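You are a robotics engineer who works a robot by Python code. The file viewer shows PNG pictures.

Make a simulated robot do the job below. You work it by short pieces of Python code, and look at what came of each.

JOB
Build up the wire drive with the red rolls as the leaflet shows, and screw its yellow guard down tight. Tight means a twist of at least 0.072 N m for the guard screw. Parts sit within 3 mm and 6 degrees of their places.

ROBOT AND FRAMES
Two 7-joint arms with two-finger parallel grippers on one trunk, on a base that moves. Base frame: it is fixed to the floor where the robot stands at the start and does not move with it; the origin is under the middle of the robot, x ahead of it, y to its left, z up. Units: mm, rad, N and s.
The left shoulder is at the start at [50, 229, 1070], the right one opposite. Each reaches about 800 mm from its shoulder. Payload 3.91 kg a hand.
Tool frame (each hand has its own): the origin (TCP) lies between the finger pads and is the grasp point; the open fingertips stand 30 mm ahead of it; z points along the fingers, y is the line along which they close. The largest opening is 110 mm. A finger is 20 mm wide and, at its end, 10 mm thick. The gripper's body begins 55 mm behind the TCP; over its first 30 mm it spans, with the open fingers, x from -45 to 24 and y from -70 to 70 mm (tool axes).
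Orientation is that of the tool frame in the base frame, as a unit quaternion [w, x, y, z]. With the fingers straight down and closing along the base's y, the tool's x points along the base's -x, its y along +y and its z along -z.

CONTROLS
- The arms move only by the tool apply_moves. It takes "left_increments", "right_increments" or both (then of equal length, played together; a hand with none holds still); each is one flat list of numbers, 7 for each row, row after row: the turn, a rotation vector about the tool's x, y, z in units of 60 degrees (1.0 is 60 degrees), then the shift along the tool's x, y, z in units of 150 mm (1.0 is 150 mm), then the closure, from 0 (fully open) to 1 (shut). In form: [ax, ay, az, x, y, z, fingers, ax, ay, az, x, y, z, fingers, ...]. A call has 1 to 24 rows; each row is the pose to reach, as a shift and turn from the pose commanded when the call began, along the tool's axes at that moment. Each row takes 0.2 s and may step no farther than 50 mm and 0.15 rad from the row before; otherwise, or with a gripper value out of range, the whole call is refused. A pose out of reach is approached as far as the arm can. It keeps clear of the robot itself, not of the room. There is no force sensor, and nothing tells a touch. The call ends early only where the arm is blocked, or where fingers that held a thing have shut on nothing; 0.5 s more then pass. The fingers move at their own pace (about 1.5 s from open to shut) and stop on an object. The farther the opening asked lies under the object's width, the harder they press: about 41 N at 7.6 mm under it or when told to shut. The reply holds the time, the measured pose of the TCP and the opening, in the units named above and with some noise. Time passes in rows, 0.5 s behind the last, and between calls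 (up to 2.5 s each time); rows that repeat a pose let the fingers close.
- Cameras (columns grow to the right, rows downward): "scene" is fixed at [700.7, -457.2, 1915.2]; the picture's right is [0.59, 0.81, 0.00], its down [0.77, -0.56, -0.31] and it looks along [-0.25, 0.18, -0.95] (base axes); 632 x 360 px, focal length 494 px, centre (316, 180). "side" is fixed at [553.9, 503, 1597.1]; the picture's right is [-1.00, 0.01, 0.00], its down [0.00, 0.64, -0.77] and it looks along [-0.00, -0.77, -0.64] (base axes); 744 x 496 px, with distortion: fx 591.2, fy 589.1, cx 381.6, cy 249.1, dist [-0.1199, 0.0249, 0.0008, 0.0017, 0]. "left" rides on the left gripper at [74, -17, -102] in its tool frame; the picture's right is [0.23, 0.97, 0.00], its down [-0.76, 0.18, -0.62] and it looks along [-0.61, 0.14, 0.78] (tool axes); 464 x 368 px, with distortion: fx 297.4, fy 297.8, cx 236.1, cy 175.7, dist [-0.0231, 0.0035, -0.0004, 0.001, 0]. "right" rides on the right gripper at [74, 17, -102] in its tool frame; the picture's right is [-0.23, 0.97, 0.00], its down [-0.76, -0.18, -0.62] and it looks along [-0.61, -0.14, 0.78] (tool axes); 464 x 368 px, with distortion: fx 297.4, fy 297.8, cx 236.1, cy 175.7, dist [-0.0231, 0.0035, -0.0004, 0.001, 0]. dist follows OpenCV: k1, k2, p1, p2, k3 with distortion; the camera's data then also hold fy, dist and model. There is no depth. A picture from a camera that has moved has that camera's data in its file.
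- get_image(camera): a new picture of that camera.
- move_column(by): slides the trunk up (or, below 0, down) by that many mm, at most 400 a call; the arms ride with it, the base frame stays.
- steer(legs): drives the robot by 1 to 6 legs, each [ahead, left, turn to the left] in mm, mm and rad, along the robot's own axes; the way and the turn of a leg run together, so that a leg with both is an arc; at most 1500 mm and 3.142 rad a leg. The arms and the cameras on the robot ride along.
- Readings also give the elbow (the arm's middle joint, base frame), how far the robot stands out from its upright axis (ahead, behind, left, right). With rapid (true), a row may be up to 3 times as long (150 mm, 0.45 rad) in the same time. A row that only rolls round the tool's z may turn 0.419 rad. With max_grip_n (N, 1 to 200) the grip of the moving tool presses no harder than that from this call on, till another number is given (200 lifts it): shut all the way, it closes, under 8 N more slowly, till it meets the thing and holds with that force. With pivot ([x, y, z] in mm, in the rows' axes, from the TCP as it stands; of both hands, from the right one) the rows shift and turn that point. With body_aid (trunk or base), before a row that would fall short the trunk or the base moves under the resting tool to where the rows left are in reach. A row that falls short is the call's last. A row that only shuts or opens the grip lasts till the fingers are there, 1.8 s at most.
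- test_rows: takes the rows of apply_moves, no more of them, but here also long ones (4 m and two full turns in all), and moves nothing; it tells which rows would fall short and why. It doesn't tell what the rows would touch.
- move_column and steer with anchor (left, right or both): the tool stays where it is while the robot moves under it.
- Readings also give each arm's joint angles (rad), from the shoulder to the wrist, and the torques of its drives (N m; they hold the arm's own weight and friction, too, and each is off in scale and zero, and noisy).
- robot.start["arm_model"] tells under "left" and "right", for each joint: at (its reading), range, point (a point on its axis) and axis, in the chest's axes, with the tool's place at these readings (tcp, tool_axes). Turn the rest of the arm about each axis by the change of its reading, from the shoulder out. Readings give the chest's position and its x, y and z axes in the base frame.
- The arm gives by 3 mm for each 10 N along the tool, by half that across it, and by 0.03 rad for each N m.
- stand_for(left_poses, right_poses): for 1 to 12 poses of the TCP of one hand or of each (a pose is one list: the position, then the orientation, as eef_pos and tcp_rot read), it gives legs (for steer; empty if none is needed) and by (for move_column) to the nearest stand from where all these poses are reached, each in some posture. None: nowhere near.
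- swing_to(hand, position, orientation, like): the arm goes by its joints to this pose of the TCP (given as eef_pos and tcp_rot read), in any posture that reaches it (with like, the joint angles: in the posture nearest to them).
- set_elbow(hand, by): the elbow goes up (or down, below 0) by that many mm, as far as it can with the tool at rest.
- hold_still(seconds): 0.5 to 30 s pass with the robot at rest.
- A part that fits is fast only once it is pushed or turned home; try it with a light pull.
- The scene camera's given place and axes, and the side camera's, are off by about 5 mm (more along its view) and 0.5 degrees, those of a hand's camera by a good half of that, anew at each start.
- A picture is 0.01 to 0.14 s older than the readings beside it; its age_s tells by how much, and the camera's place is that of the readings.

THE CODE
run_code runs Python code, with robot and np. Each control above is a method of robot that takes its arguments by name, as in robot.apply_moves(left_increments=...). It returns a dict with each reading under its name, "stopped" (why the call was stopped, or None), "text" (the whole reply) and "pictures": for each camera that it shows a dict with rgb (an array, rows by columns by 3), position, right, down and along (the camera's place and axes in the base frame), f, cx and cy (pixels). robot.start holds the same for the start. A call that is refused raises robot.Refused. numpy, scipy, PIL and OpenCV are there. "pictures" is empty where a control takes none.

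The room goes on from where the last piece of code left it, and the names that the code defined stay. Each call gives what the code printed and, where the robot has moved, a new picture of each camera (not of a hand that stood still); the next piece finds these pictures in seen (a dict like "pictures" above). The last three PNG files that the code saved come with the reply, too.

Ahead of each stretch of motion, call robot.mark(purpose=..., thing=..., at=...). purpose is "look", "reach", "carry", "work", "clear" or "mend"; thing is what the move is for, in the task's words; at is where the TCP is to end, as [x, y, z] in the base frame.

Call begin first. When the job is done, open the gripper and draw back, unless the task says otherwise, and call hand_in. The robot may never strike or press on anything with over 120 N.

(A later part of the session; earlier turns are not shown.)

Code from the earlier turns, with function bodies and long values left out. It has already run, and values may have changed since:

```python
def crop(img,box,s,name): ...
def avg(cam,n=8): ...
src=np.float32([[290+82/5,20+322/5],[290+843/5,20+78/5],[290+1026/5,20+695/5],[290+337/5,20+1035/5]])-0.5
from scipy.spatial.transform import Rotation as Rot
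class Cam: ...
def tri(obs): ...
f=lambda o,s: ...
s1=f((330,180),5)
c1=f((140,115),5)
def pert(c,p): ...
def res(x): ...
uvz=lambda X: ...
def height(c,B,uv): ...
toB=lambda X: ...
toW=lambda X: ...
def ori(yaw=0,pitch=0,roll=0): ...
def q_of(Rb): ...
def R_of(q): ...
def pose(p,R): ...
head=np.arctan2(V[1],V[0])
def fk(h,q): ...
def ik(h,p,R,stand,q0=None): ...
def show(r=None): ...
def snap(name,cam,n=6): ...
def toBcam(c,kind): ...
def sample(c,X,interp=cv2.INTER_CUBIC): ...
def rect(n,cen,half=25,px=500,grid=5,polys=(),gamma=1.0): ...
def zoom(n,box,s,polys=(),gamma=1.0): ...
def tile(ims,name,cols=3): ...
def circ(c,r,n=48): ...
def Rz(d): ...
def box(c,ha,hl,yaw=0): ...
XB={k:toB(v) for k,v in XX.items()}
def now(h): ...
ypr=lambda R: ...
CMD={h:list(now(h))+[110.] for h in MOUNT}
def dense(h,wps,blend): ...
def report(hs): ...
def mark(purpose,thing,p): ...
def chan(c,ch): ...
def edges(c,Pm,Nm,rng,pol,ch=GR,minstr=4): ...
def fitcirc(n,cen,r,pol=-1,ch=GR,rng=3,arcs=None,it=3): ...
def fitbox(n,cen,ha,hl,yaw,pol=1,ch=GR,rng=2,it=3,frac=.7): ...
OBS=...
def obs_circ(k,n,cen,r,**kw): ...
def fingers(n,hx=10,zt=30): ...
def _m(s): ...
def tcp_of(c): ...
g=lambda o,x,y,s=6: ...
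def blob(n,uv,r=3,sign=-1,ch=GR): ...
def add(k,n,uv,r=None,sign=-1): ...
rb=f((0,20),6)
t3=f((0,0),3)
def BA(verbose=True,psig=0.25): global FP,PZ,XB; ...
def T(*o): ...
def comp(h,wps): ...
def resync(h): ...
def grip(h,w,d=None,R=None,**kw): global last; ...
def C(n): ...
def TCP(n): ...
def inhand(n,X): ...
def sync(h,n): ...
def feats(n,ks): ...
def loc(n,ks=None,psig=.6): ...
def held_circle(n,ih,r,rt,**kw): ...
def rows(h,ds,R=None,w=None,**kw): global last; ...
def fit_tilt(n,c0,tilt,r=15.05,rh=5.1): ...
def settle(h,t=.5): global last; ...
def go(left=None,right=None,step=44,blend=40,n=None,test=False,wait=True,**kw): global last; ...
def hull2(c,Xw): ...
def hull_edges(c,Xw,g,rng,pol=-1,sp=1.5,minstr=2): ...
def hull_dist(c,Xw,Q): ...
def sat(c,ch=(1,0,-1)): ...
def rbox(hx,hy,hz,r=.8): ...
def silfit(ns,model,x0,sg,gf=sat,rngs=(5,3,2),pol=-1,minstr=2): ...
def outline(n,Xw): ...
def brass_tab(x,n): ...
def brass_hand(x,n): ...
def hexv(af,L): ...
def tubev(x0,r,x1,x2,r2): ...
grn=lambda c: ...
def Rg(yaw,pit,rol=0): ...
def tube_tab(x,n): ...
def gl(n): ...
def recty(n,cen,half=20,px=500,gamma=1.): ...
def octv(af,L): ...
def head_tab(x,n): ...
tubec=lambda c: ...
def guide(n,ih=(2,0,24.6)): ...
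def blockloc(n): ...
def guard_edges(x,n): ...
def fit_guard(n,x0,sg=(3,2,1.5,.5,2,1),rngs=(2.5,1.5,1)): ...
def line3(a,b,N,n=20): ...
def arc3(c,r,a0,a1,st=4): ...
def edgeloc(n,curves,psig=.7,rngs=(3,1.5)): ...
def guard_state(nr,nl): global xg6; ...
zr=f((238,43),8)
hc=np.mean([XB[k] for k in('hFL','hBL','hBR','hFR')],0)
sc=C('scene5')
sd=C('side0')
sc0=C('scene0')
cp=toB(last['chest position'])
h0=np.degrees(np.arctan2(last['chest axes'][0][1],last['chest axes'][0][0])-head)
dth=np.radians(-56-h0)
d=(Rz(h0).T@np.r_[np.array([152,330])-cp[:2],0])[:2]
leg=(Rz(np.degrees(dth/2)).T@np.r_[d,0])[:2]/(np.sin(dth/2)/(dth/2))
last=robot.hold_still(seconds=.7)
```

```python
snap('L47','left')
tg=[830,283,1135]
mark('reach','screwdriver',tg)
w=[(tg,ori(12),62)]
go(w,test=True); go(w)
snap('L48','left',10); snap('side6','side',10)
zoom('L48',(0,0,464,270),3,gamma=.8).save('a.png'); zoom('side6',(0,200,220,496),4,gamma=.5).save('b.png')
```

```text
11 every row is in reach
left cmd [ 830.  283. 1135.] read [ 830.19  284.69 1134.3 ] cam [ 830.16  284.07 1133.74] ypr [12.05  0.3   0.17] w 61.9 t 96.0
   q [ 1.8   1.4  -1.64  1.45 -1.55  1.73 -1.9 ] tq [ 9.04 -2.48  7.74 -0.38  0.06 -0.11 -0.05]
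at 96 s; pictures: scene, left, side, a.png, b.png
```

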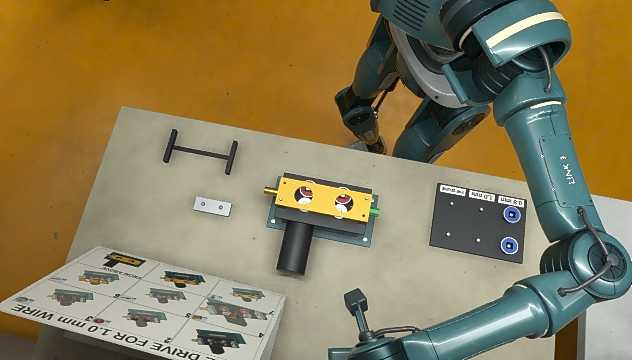

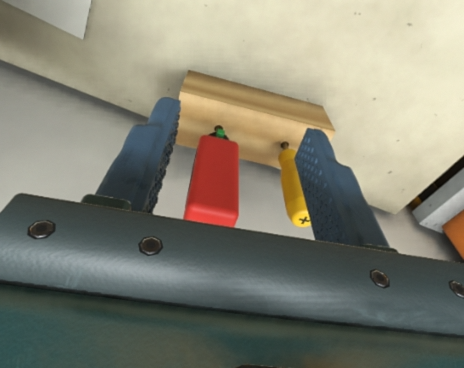

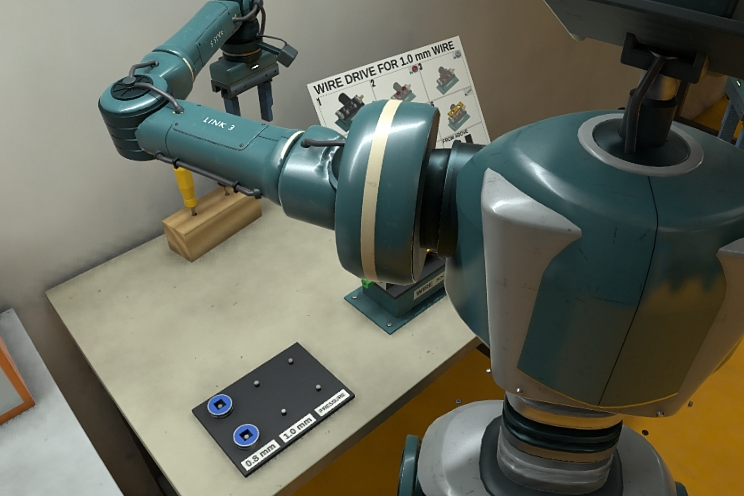

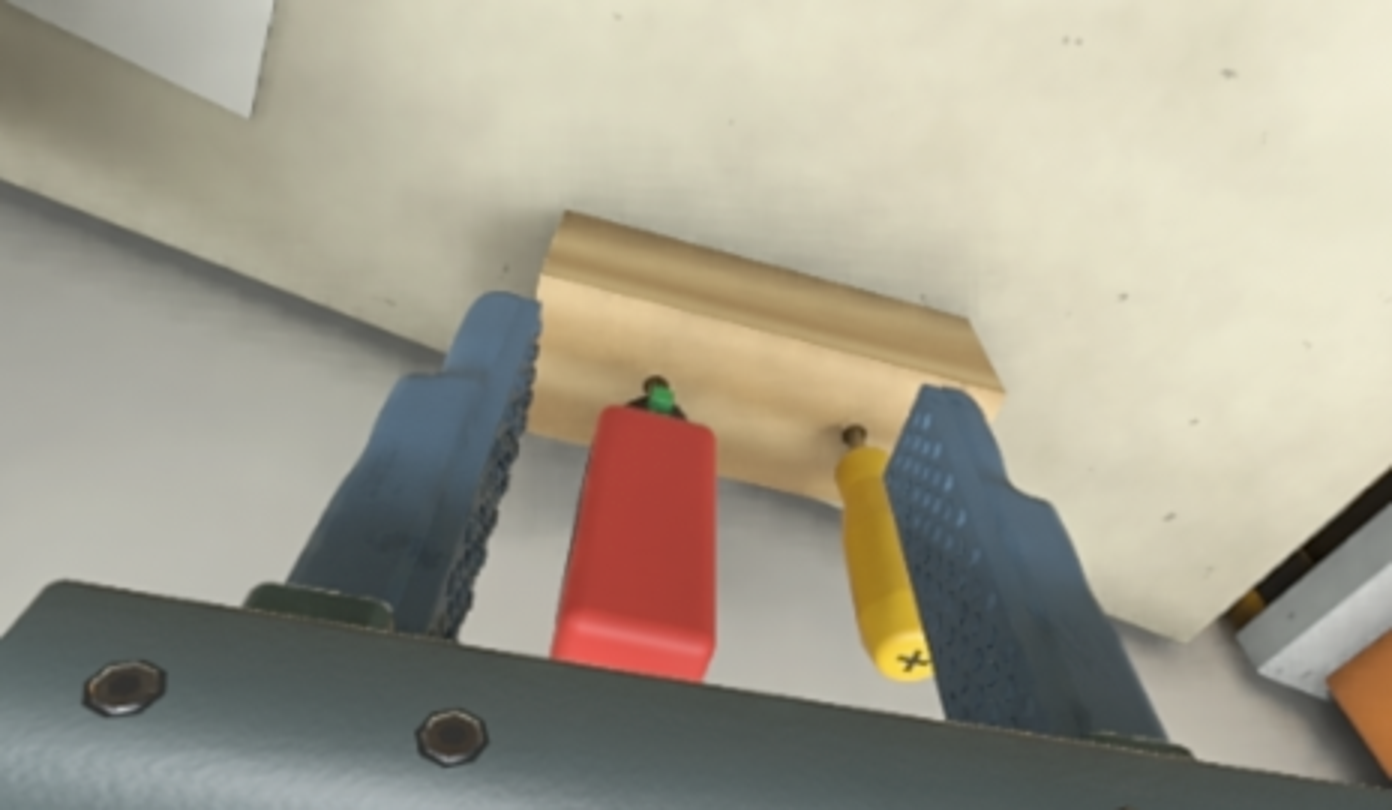

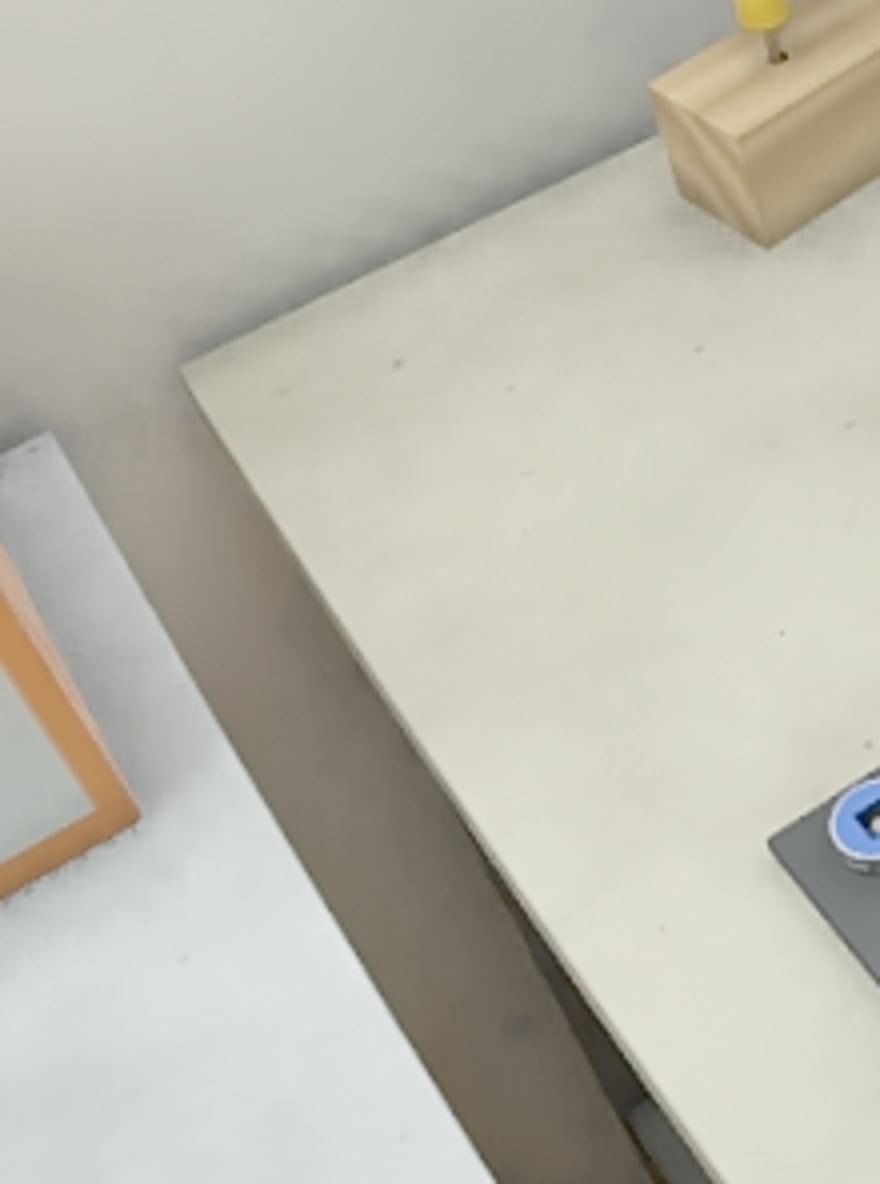

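```python
print('wall',C('L48').onz(t3(1240,624),0),C('side6').onz(np.array([655/4,200+1172/4]),0))
zs=f((160,110),8)
add('wA','L48',t3(566,210)); add('wA','side5',zs(817,848))
add('wB','L48',t3(541,274)); add('wB','side5',zs(784,629))
add('wC','L48',t3(968,319)); add('wC','side5',zs(257,1221))
add('wD','L48',t3(1004,392)); add('wD','side5',zs(197,998))
add('wR','L48',t3(656,386)); add('wR','side5',zs(538,673))
add('wY','L48',t3(854,435)); add('wY','side5',zs(277,833))
add('yT','L48',t3(912,660)); add('yT','side5',zs(158,397))
add('lamp','L48',t3(661,397)); add('lamp','side5',zs(559,569))
add('k7','L48',t3(1228,73),3.5); add('k7','side6',[850/4,200+425/4],3)
add('k8','L48',t3(1123,297),3); add('k8','side6',[699/4,200+348/4],3)
add('k9','L48',t3(1169,517),3); add('k9','side6',[398/4,200+364/4],3)
BA(verbose=False,psig=.6)
for k in ('wA','wB','wC','wD','wR','wY','yT','lamp','k7','k8','k9'): print(k,XB[k],[(C(n).proj(XB[k])-uv).round(1) for n,uv in OBS[k].items()])
redf=lambda c:sat(c,(1,-1.2,.2))
def Rd(x): return Rot.from_rotvec(np.radians([x[4],x[5],0])).as_matrix()@Rz(x[3])
def body_tab(x,n): return rbox(x[6],x[7],x[8],5)@Rd(x).T+x[:3]
xd=silfit(['side5','L48'],body_tab,[934,305,1022,10,0,0,20,20,52],[5,5,5,5,3,3,2,2,4],gf=redf,rngs=(5,3,2),minstr=8)
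print('top',xd[:3]+Rd(xd)[:,2]*xd[8],'at block',xd[:3]+Rd(xd)[:,2]*(XB['wR'][2]-xd[2]))
tile([zoom('side5',(190,110,250,205),7,[outline('side5',body_tab(xd,0))]),zoom('L48',(170,115,260,235),6,[outline('L48',body_tab(xd,0))]),zoom('L48',(390,150,464,240),7,gamma=.6)],'a.png')
```

```text
wall [1435.86 1715.17    0.  ] [1025.08  660.75    0.  ]
side [ 2.08 -0.53 -0.04 -1.98 -1.79  0.44]
scene [ 1.75 -0.38  2.19 -7.46  3.54 -4.04]
left [-2.21 -0.25  0.14  1.6  -2.72 -0.99]
right [-1.04 -1.51 -0.44 -1.45 -1.97 -1.5 ]
fingers [ 9.64 29.9   0.9   0.15] 0.7220714261499239
wA [910.21 250.08 848.99] [array([-0. , -0.1]), array([-0.2, -0. ])]
wB [909.68 249.62 919.32] [array([-0., -0.]), array([-0.1, -0. ])]
wC [877.38 436.68 850.58] [array([-0. , -0.2]), array([-0.2, -0.1])]
wD [877.31 435.76 919.07] [array([0. , 0.1]), array([0.2, 0.1])]
wR [934.57 306.86 920.39] [array([0. , 0.1]), array([0.3, 0.1])]
wY [920.15 390.49 920.9 ] [array([-0., -0.]), array([-0., -0.])]
yT [ 920.38  393.32 1045.92] [array([-0., -0.]), array([-0.1, -0.1])]
lamp [917.21 303.38 958.41] [array([0.1, 0.3]), array([0.6, 0.2])]
k7 [746.   468.43 850.23] [array([-0., -0.]), array([-0.,  0.])]
k8 [837.78 495.13 850.23] [array([-0. , -0.1]), array([-0.1, -0. ])]
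k9 [927.01 607.21 850.23] [array([-0., -0.]), array([-0., -0.])]
fit [ 936.37  307.04 1020.88    8.75   -0.06    0.36   20.27   20.21   54.47] med px 0.13 [105, 141]
top [ 936.71  307.1  1075.35] at block [935.74 306.93 920.39]
at 96 s; pictures: a.png
```

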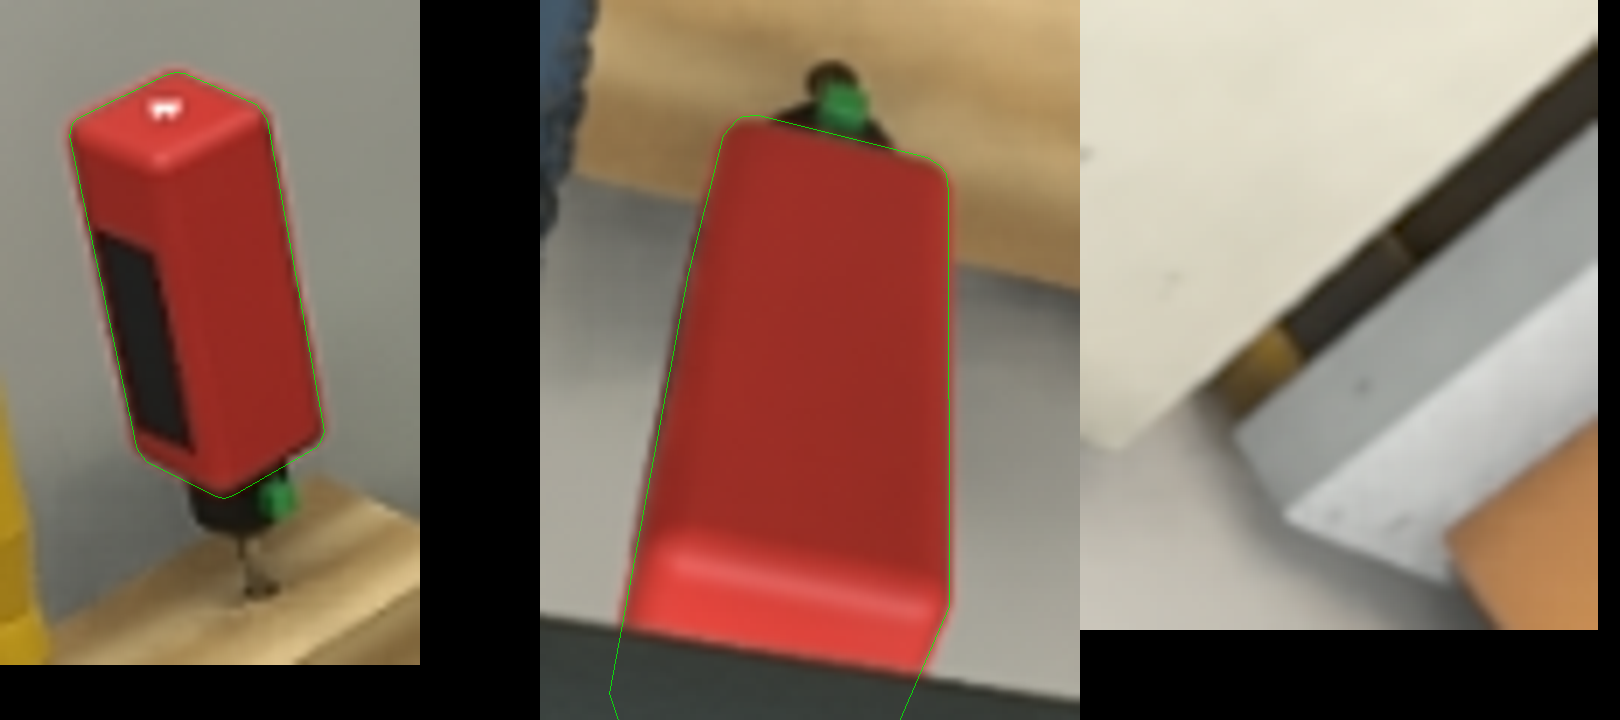

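```python
p,R=TCP('R0')
def tb(x0,x1,y0,y1,z0,z1):
    out=[]
    for z_ in(z0,z1): out.append(np.array([[x0,y0,z_],[x1,y0,z_],[x1,y1,z_],[x0,y1,z_],[x0,y0,z_]])@R.T+p)
    return out
pl=tb(-45,24,-70,70,-55,-85)+tb(-70,-40,-18,18,-75,-115)
tile([zoom('side0',(490,40,640,280),4,pl,.7),zoom('scene0',(290,0,400,90),8,pl,.7)],'a.png')
zoom('side6',(130,455,190,496),14,[np.array([[v,620,0],[v,720,0]]) for v in(1000,1020,1040)],gamma=.4).save('b.png')
zoom('scene5',(0,290,140,360),9,[np.array([[v,-700,0],[v,100,0]]) for v in(1000,1040)],gamma=.5).save('c.png')
```

```text
at 96 s; pictures: a.png, b.png, c.png
```

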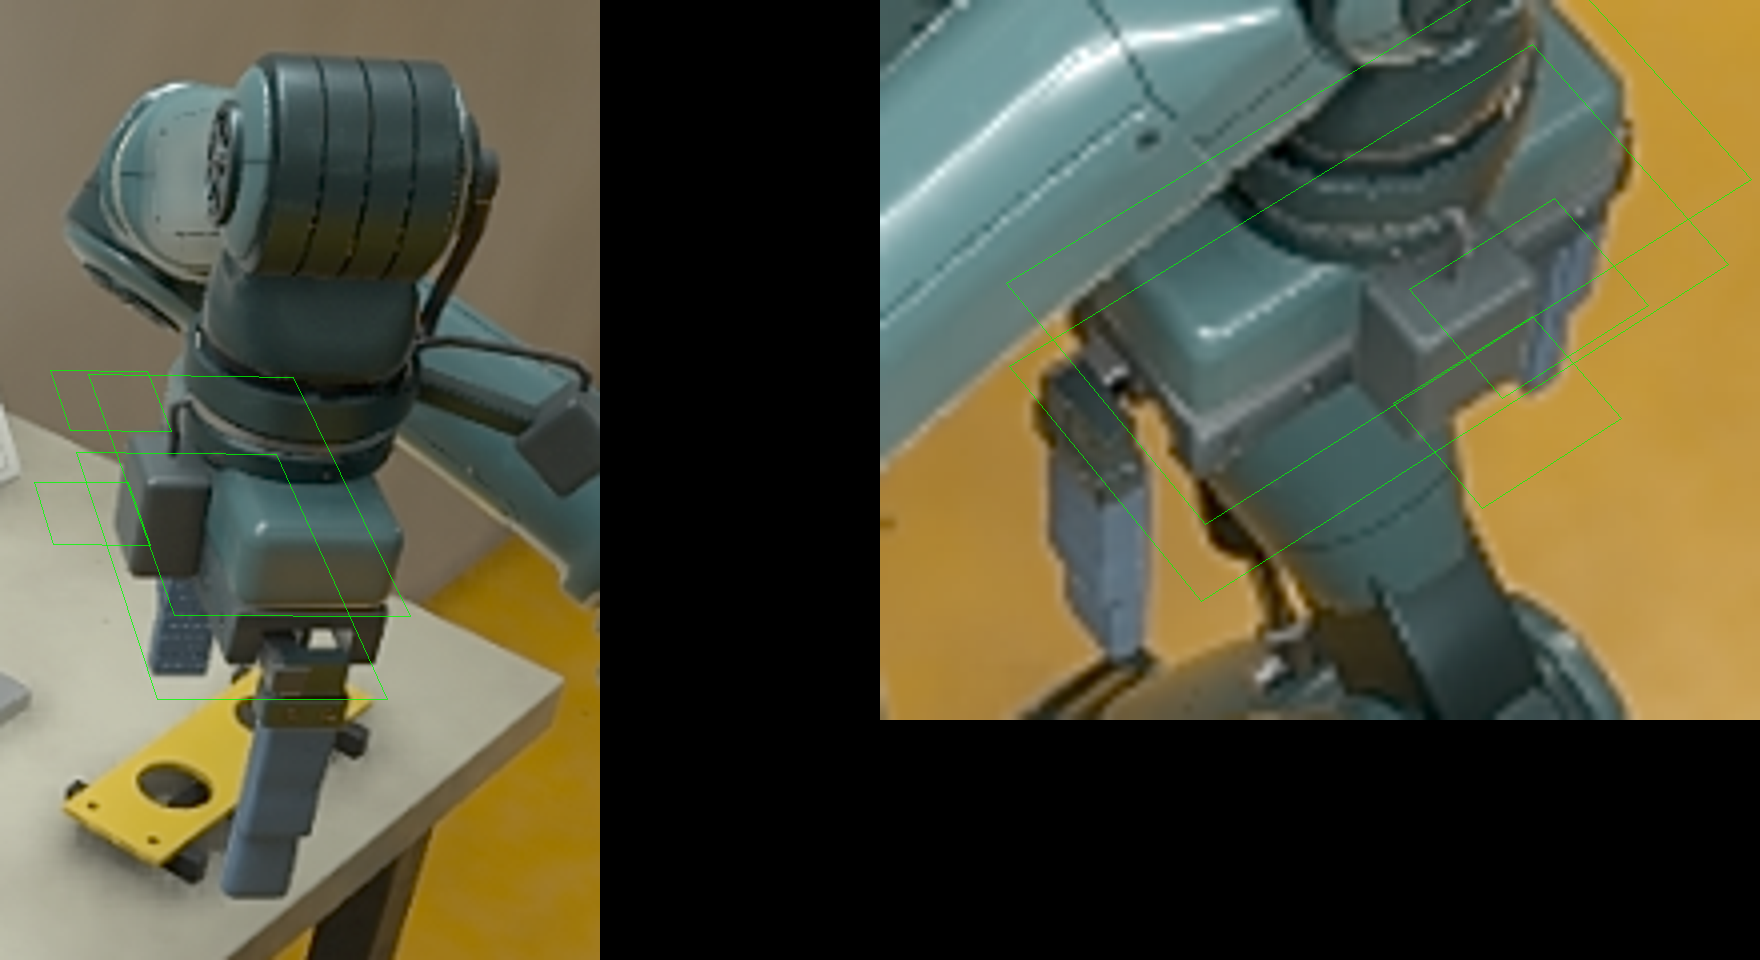

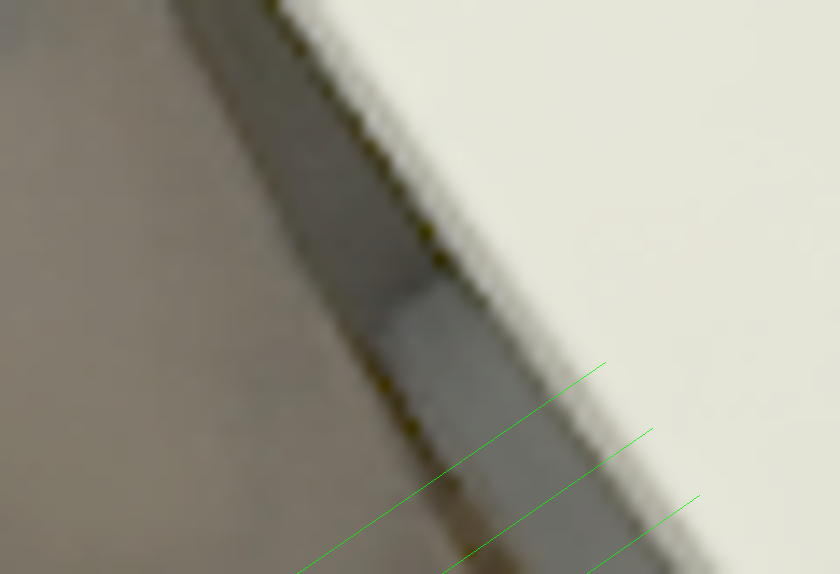

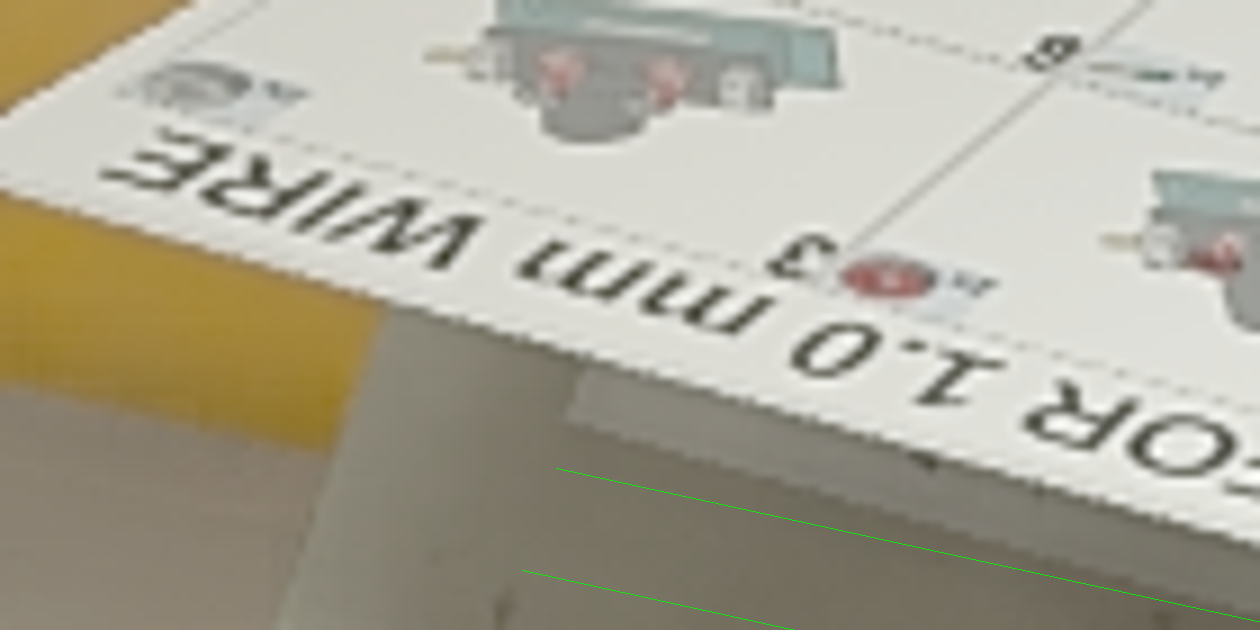

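```python
sync('left','L48')
ya=9.2; ax=Rz(ya)[:,0]; gd=np.array([936.4,307.05,1033])-4*ax
mark('reach','screwdriver',gd)
w=[(gd-25*ax+[0,0,45],ori(ya),58),(gd,None,54)]
go(w,test=True,step=32); go(w,step=32)
snap('L49','left',8); snap('side7','side')
print(C('L49').proj(XB['wA']),C('L49').proj(XB['wC']))
xd2=silfit(['L49'],body_tab,xd,[5,5,.5,5,.3,.3,.1,.1,.1],gf=redf,rngs=(6,3,2),minstr=8); print(inhand('L49',xd2[:3]))
zoom('L49',(0,0,464,270),3,[outline('L49',body_tab(xd,0))]+[XB[k] for k in('wA','wB','wC','wD','wY','wR','lamp')],gamma=.8).save('a.png')
```

```text
7 every row is in reach
left cmd [ 932.45  306.41 1033.  ] read [ 931.77  304.85 1032.5 ] cam [ 931.01  306.35 1033.15] ypr [ 9.   -0.37  0.09] w 52.8 t 98.5
   q [ 1.59  1.17 -1.78  0.82 -1.43  1.44 -2.38] tq [11.23 -0.03  5.71 -1.25  0.07 -0.1  -0.07]
[186.29  -2.57] [392.6   48.27]
fit [ 935.46  308.35 1021.03    7.14   -0.54    0.09   20.28   20.67   53.03] med px 0.28 [248]
[-4.79  1.26 12.1 ]
at 99 s; pictures: scene, left, side, a.png
```

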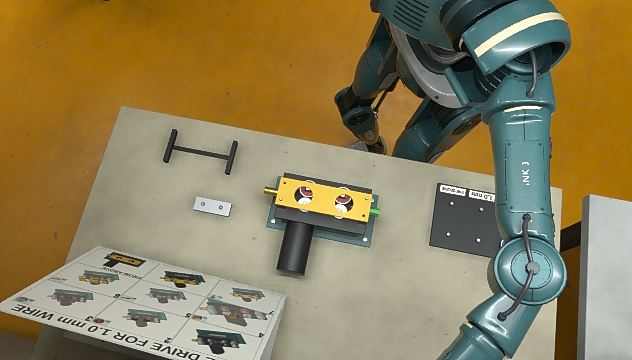

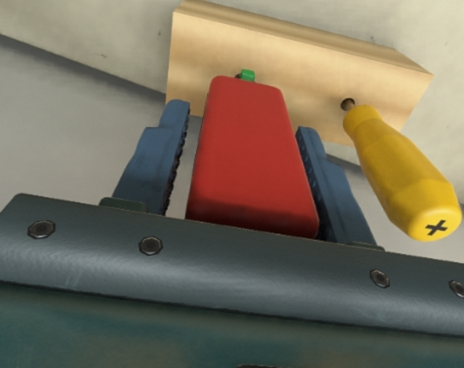

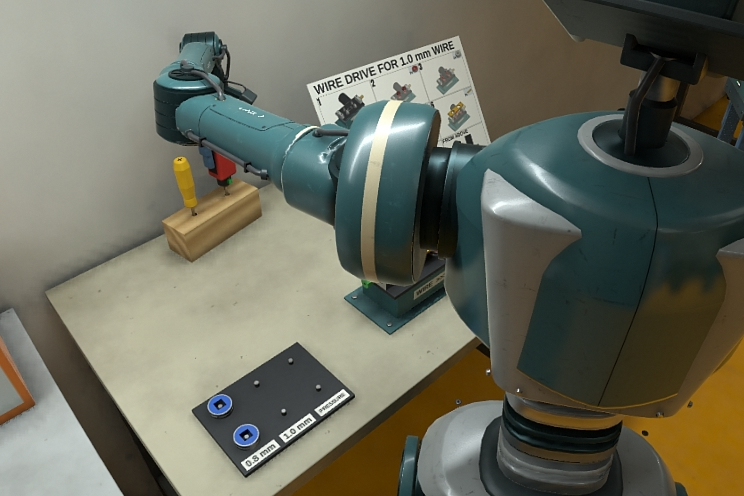

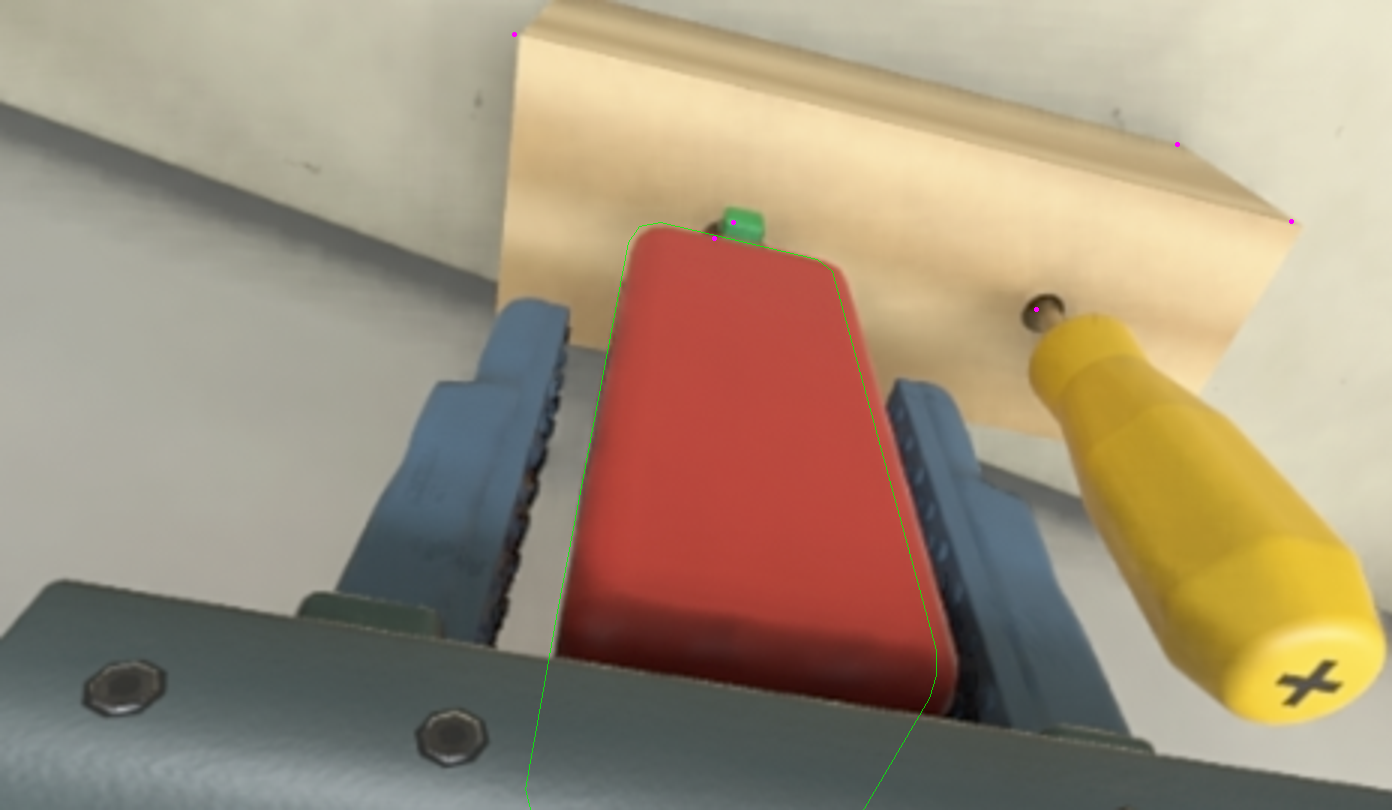

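```python
add('wB','L49',t3(520,35)); add('wD','L49',t3(1302,226)); add('wC','L49',t3(1182,146)); add('wY','L49',t3(1043,312)); add('yT','L49',t3(1309,683))
add('kA','L49',t3(478,101),4); add('kA','L48',t3(506,268),3); add('kB','L49',t3(311,168),3.5); add('kB','L48',t3(391,302),3)
add('kC','L49',t3(1117,115),3.5)
grip('left',25,d=Rz(ya)@[.4,1.3,0])
settle('left')
snap('L50','left',8); HOME=[CMD['left'][0].copy(),CMD['left'][1].copy()]; tq_free=np.array(last['left_joint torques'])
if 36<last['left_width']<44:
    p=CMD['left'][0]
    mark('carry','screwdriver',p+[0,0,82])
    go([(p+[0,0,82],None,None)],step=25)
    snap('L51','left',10); snap('side8','side',10)
    tile([zoom('L50',(160,0,320,130),5),zoom('L51',(160,0,320,130),5)],'a.png'); zoom('side8',(170,60,290,230),6).save('b.png')
```

```text
left cmd [ 932.64  307.76 1033.  ] read [ 932.14  306.14 1031.8 ] cam [ 931.24  307.39 1032.78] ypr [ 9.04 -0.33  0.04] w 42.0 t 99.2
   q [ 1.59  1.18 -1.78  0.82 -1.43  1.44 -2.37] tq [11.13 -0.95  5.83 -1.38  0.1  -0.12 -0.08]
left cmd [ 932.64  307.76 1033.  ] read [ 932.15  305.99 1031.8 ] cam [ 931.25  307.27 1032.69] ypr [ 9.04 -0.33  0.05] w 42.1 t 99.7
   q [ 1.59  1.18 -1.78  0.82 -1.43  1.44 -2.37] tq [11.21 -1.    5.84 -1.25  0.06 -0.12 -0.03]
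left cmd [ 932.64  307.76 1115.  ] read [ 931.6   305.41 1113.2 ] cam [ 932.34  304.73 1113.96] ypr [ 8.95 -0.35  0.02] w 42.1 t 101.7
   q [ 1.77  1.18 -1.74  0.81 -1.52  1.64 -2.37] tq [12.16 -3.29  6.46 -0.6   0.09 -0.15 -0.05]
at 102 s; pictures: scene, left, side, a.png, b.png
```

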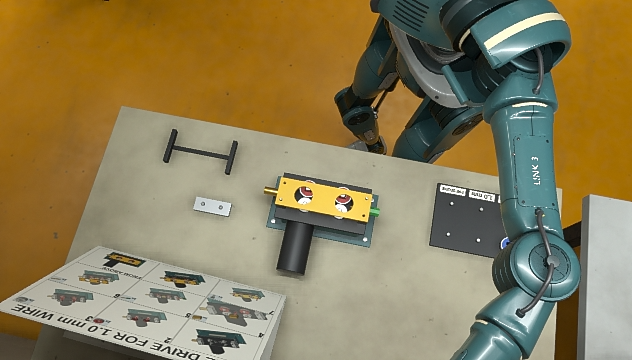

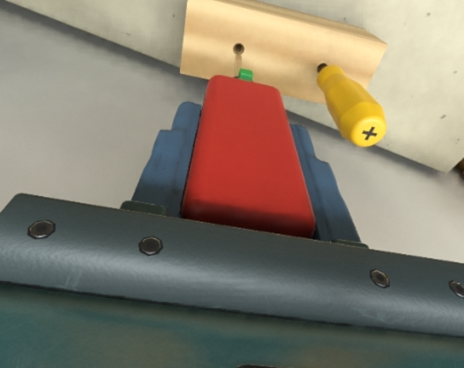

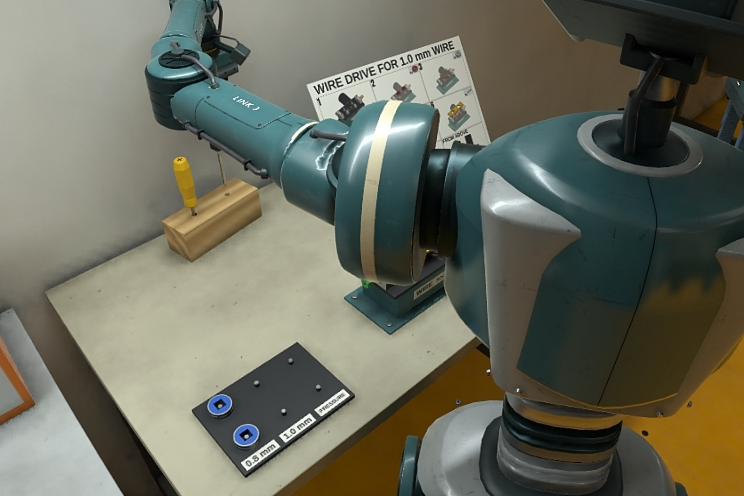

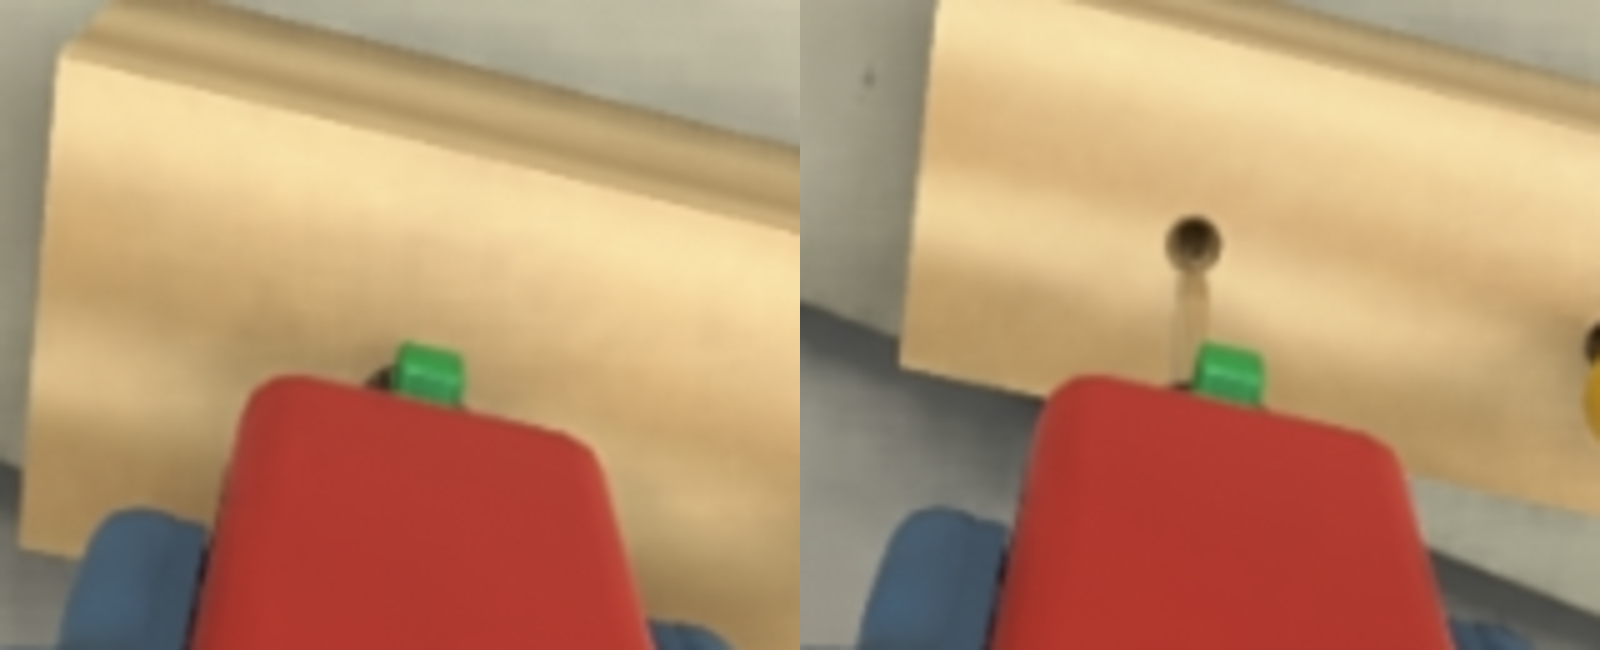

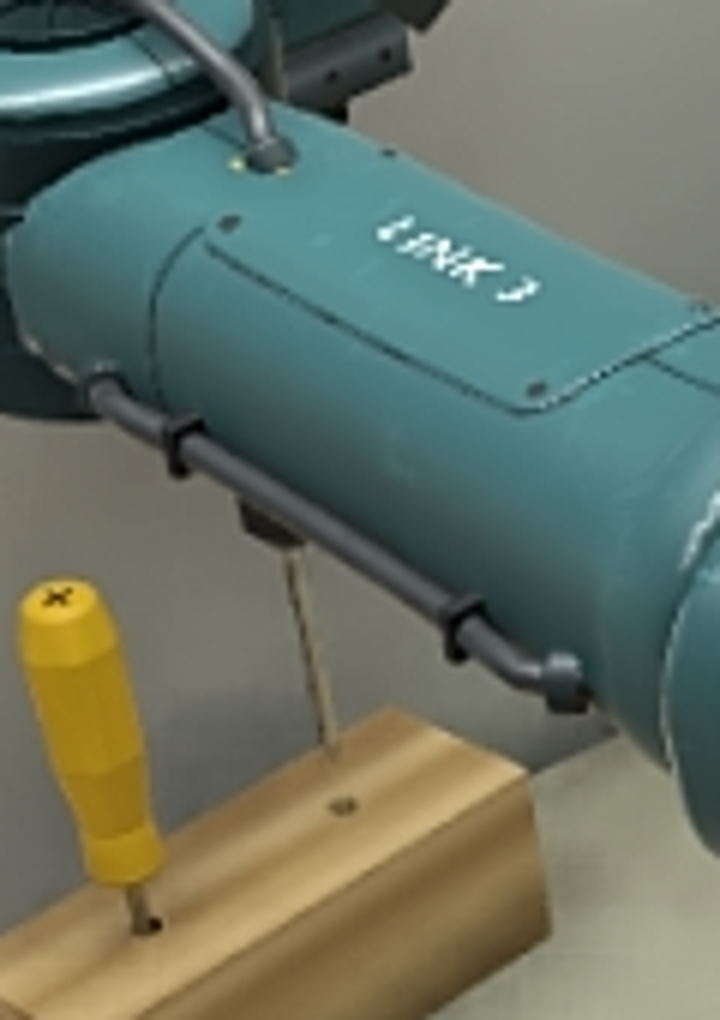

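```python
z5=f((160,0),5)
add('wR','L51',z5(393,244)); o=fitcirc('L51',XB['wR'],5.5,pol=1,rng=2.5,arcs=[(50,310)]); print(o); add('wR','L51',C('L51').proj(o[0]))
add('kA','L51',z5(68,77),3); add('yT','L51',(370,133.3),8)
add('wE','L51',z5(100,365)); add('wE','L50',z5(19,547)); add('wB','L50',z5(60,50)); add('kA','L50',C('L50').proj(C('L49').onz(OBS['kA']['L49'],850.2)),4); add('yT','L50',OBS['yT']['L49']+[-2,0],12); add('yT','L49',OBS['yT']['L49'],12)
BA(verbose=False,psig=.6)
for k in ('wR','wB','wE','yT'): print(k,XB[k],[(C(n).proj(XB[k])-uv).round(1) for n,uv in OBS[k].items()])
print('home',TCP('L50')[0],ypr(TCP('L50')[1]),'now',TCP('L51')[0])
z6=f((170,60),6)
X=T(('L51',z5(391,266)),('side8',z6(334,768))); print(inhand('L51',X))
def body_hand(x,n):
    p,R=TCP(n); return (rbox(20.3,20.3,54.4,5)@Rot.from_rotvec(np.radians(x[3:6])).as_matrix().T+x[:3])@R.T+p
xb=silfit(['L51'],body_hand,[-4.4,0,11.8,0,0,0],[2,1,1,.5,1,.5],gf=redf,rngs=(5,3,2),minstr=8)
def shaft(n,tip,top=(-4.4,0,11.8),r=2.5):
    p,R=TCP(n); tip=np.array(tip,float); a=np.array(top)-tip; a/=np.linalg.norm(a)
    return np.concatenate([circ(tip+a*h,q,16) for h,q in((0,.6),(4,r),(85,r))])@R.T+p
TIP=inhand('L51',X)
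tile([zoom('L51',(220,35,260,85),14,[outline('L51',shaft('L51',TIP))]),zoom('side8',(205,145,245,200),14,[outline('side8',shaft('L51',TIP))]),zoom('side8',(205,145,245,200),14)],'a.png')
```

```text
(array([936.07, 305.91, 920.39]), np.float64(5.25), 0.08)
side [ 2.88 -0.63 -0.53 -2.   -2.58  0.58]
scene [ 1.59 -0.51  2.11 -7.58  3.7  -4.11]
left [-2.21 -0.28  0.13  1.47 -2.65 -1.23]
right [-1.06 -1.52 -0.46 -1.51 -1.83 -1.53]
fingers [ 9.64 29.91  0.9   0.15] 0.7505994906653939
wR [935.06 307.29 920.3 ] [array([0. , 0.4]), array([0.1, 0.2]), array([-0.1, -0.2])]
wB [909.16 249.93 920.21] [array([ 0.1, -0.2]), array([ 0. , -0.1]), array([ 0.1, -0.2]), array([-0.1,  0.3])]
wE [976.57 262.04 924.17] [array([0.1, 0. ]), array([-0.1, -0. ])]
yT [ 920.18  393.38 1046.42] [array([ 0., -0.]), array([ 0.1, -0.1]), array([-0.1,  0.1]), array([0.2, 0. ]), array([ 0. , -0.1])]
home [ 931.5  306.6 1032.4] [ 9.05 -0.34 -0.03] now [ 931.48  305.9  1114.26]
[935.14 307.29 935.68] [[0.5, 0.8], [0.4, 0.0]]
[ -5.01   0.45 178.55]
fit [-3.22 -0.53  8.85 -0.44 -1.56 -1.41] med px 0.38 [247]
at 102 s; pictures: a.png
```

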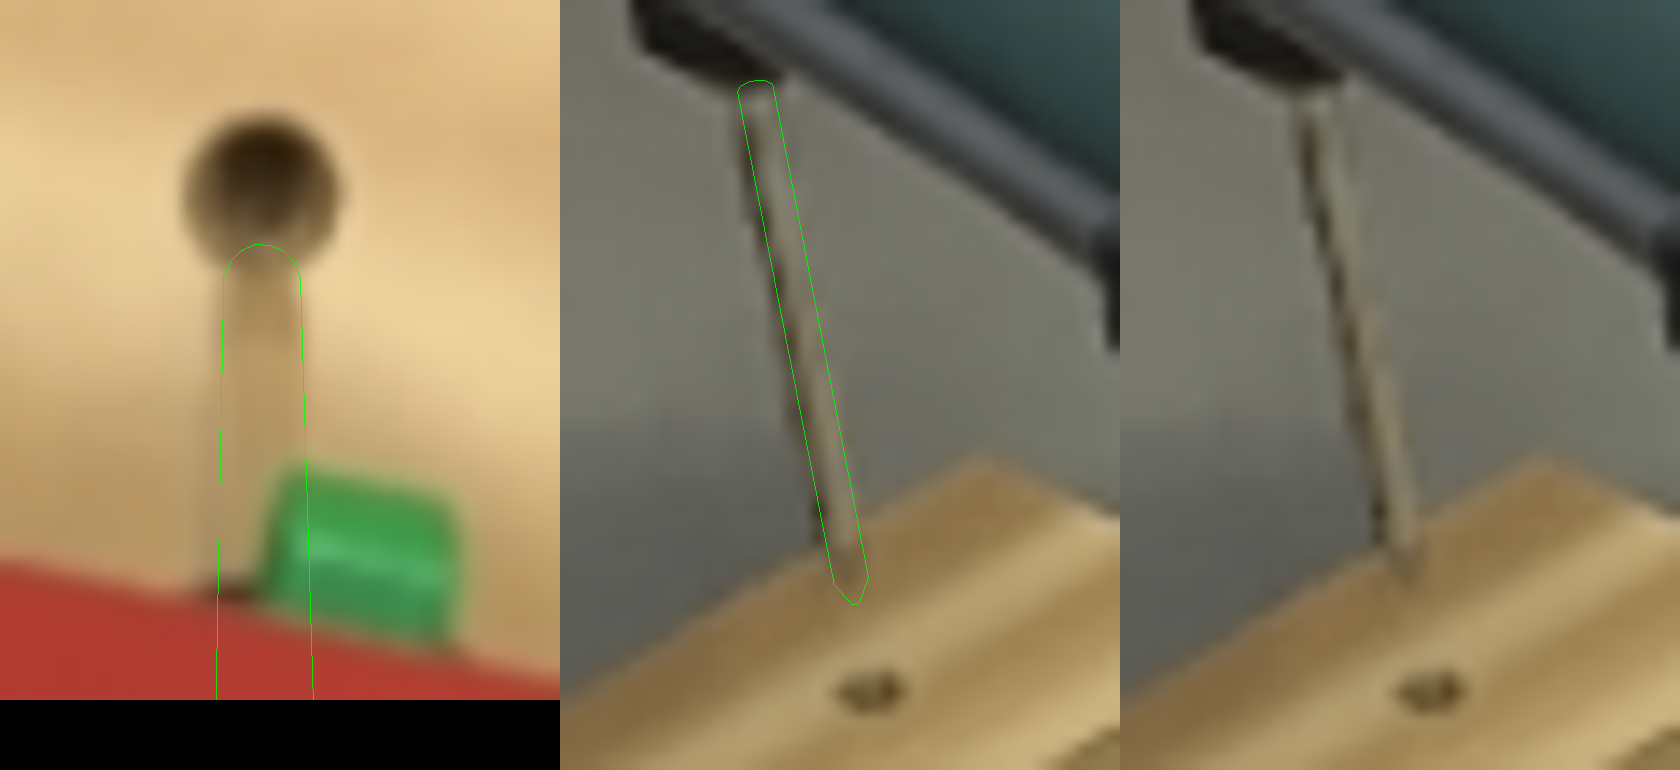

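```python
sd=C('side0'); bl=sd.onz(src[3]+.5,851); br=sd.onz(src[2]+.5,851); tr=T(('side0',src[1]+.5),('scene0',np.array([-4,307.]))); tl=tr+bl-br; print(bl,br,tr,tl)
TIP=np.array([-5.3,.3,177.])
sync('left','L51')
Rw=ori(9,-.2)
S1=np.array([580.75,-49.5,868.]); tg=S1+[0,0,15]-Rw@TIP
w=[([830,305,1150],None,None),([640,230,1165],Rw,None),(tg+[0,30,95],None,None),(tg,None,None)]
Pp=dense('left',w,60)[1]
gr=np.array([bl+(br-bl)*a+(tl-bl)*b for a in np.linspace(0,1,40) for b in np.linspace(0,1,20)])
print('min plan distance',min(np.linalg.norm(gr[:,:2]-q[:2],axis=1).min() for q in Pp), 'lowest tip over drive',min(q[2]-177 for q in Pp if q[0]<700 and 30<q[1]<300))
go(w,blend=60,test=True)
```

```text
[ 860.11 -291.68 1116.39] [[-0.1, 0.0], [-0.1, -0.1]]
[740.59 129.53 851.  ] [ 714.65 -289.58  851.  ] [ 860.11 -291.68 1116.39] [ 886.06  127.43 1116.39]
min plan distance 122.28406341358006 lowest tip over drive 980.04959564049
17 every row is in reach
at 102 s; pictures: scene, side
```

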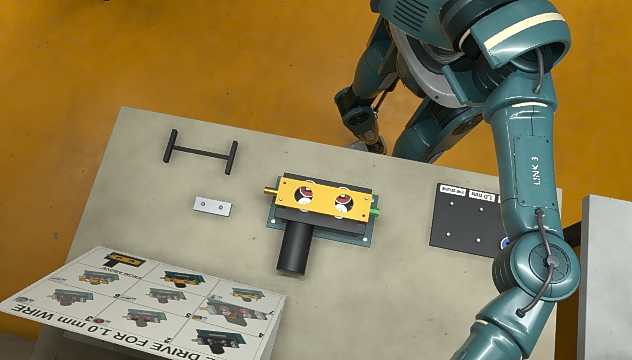

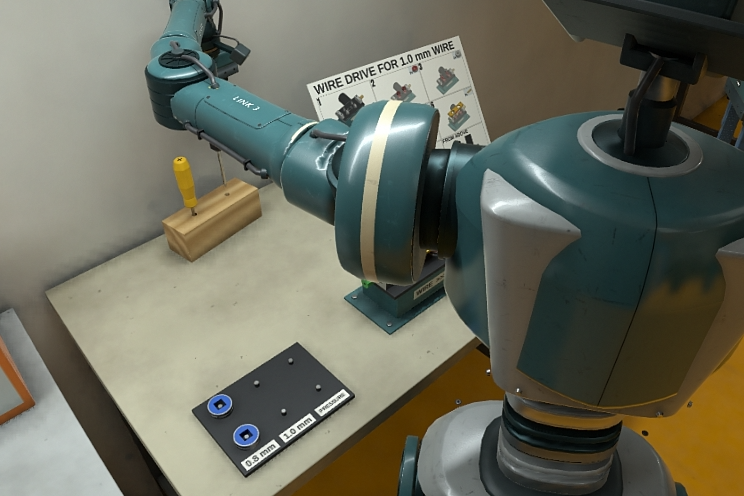

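```python
mark('reach','guard screw',tg)
go(w,blend=60)
snap('L52','left',12); snap('scene9','scene',12)
hold=[box([580.8,-69.45,861.3],14.3,39.6)]
tile([zoom('L52',(150,0,300,110),7,hold),zoom('scene9',(185,165,245,225),10,hold+[outline('scene9',shaft('L52',TIP,r=3))])],'a.png')
```

```text
left cmd [ 576.17  -50.53 1060.02] read [ 576.83  -51.98 1060.3 ] cam [ 576.27  -50.95 1061.38] ypr [ 9.02 -0.11 -0.27] w 42.1 t 106.0
   q [ 1.67  0.45 -1.77  1.3  -1.44  1.44 -1.18] tq [18.17 -0.13  8.44 -1.37  0.08 -0.11 -0.06]
at 106 s; pictures: scene, left, side
```

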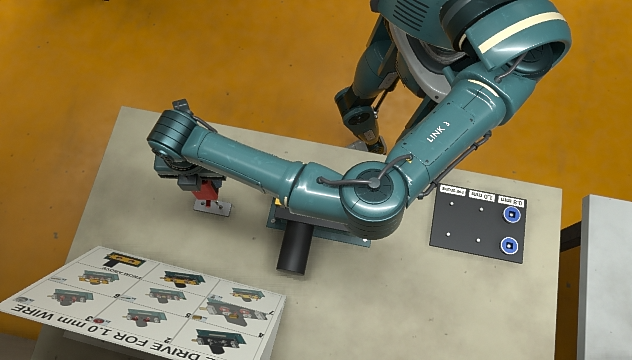

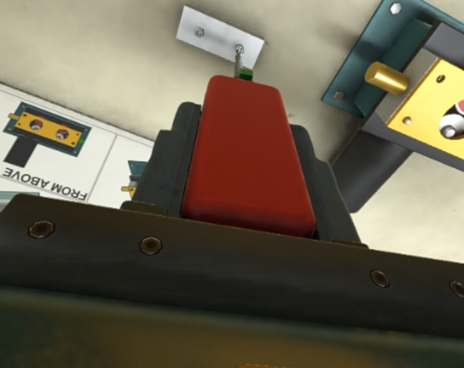

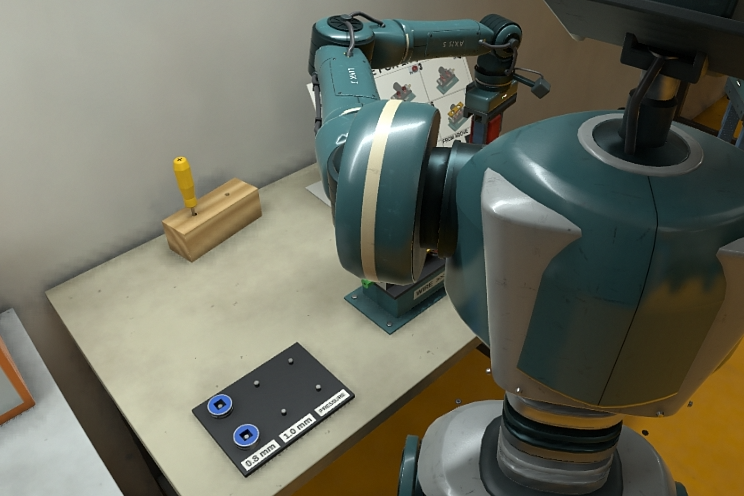

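```python
HC=np.array([580.8,-69.45,861.3])
print(fitbox('R10',HC,14.3,39.6,0,pol=-1,ch=(-.6,0,1),rng=2),fitbox('L52',HC,14.3,39.6,0,pol=-1,ch=(-.6,0,1),rng=3))
def holderloc(n):
    o=fitbox(n,HC,14.3,39.6,0,pol=-1,ch=(-.6,0,1),rng=3,frac=.85); b=box(o[0],o[1][0],o[1][1],o[1][2]); b0=box(HC,14.5,39.8)
    for i in range(4): XB['hq%d'%i]=b0[i]; OBS['hq%d'%i]={n:C(n).proj(b[i])}
    r=loc(n)
    for i in range(4): del OBS['hq%d'%i]
    return r
p,R=holderloc('L52'); print('tip',p+R@TIP)
S2=S1+[0,-40,0]
pl=hold+[circ(S1-[0,0,1.5],4.7),circ(S2-[0,0,1.5],4.7)]
tile([zoom('L52',(190,20,270,85),11,pl+[outline('L52',shaft('L52',TIP,r=3))]),zoom('L52',(190,20,270,85),11)],'a.png')
tile([zoom('scene9',(195,180,240,222),14,pl+[outline('scene9',shaft('L52',TIP,r=3))]),zoom('scene9',(195,180,240,222),14)],'b.png')
```

```text
(array([580.69, -69.45, 861.3 ]), array([14.66, 39.81,  0.11]), 0.09) (array([580.82, -69.66, 861.3 ]), array([14.84, 39.84, -0.05]), 0.05)
L52 tcp [ 576.37  -50.8  1061.14] [ 9.04 -0.11 -0.25] res 0.35480545325151525
tip [581.35 -50.48 884.13]
at 106 s; pictures: a.png, b.png
```

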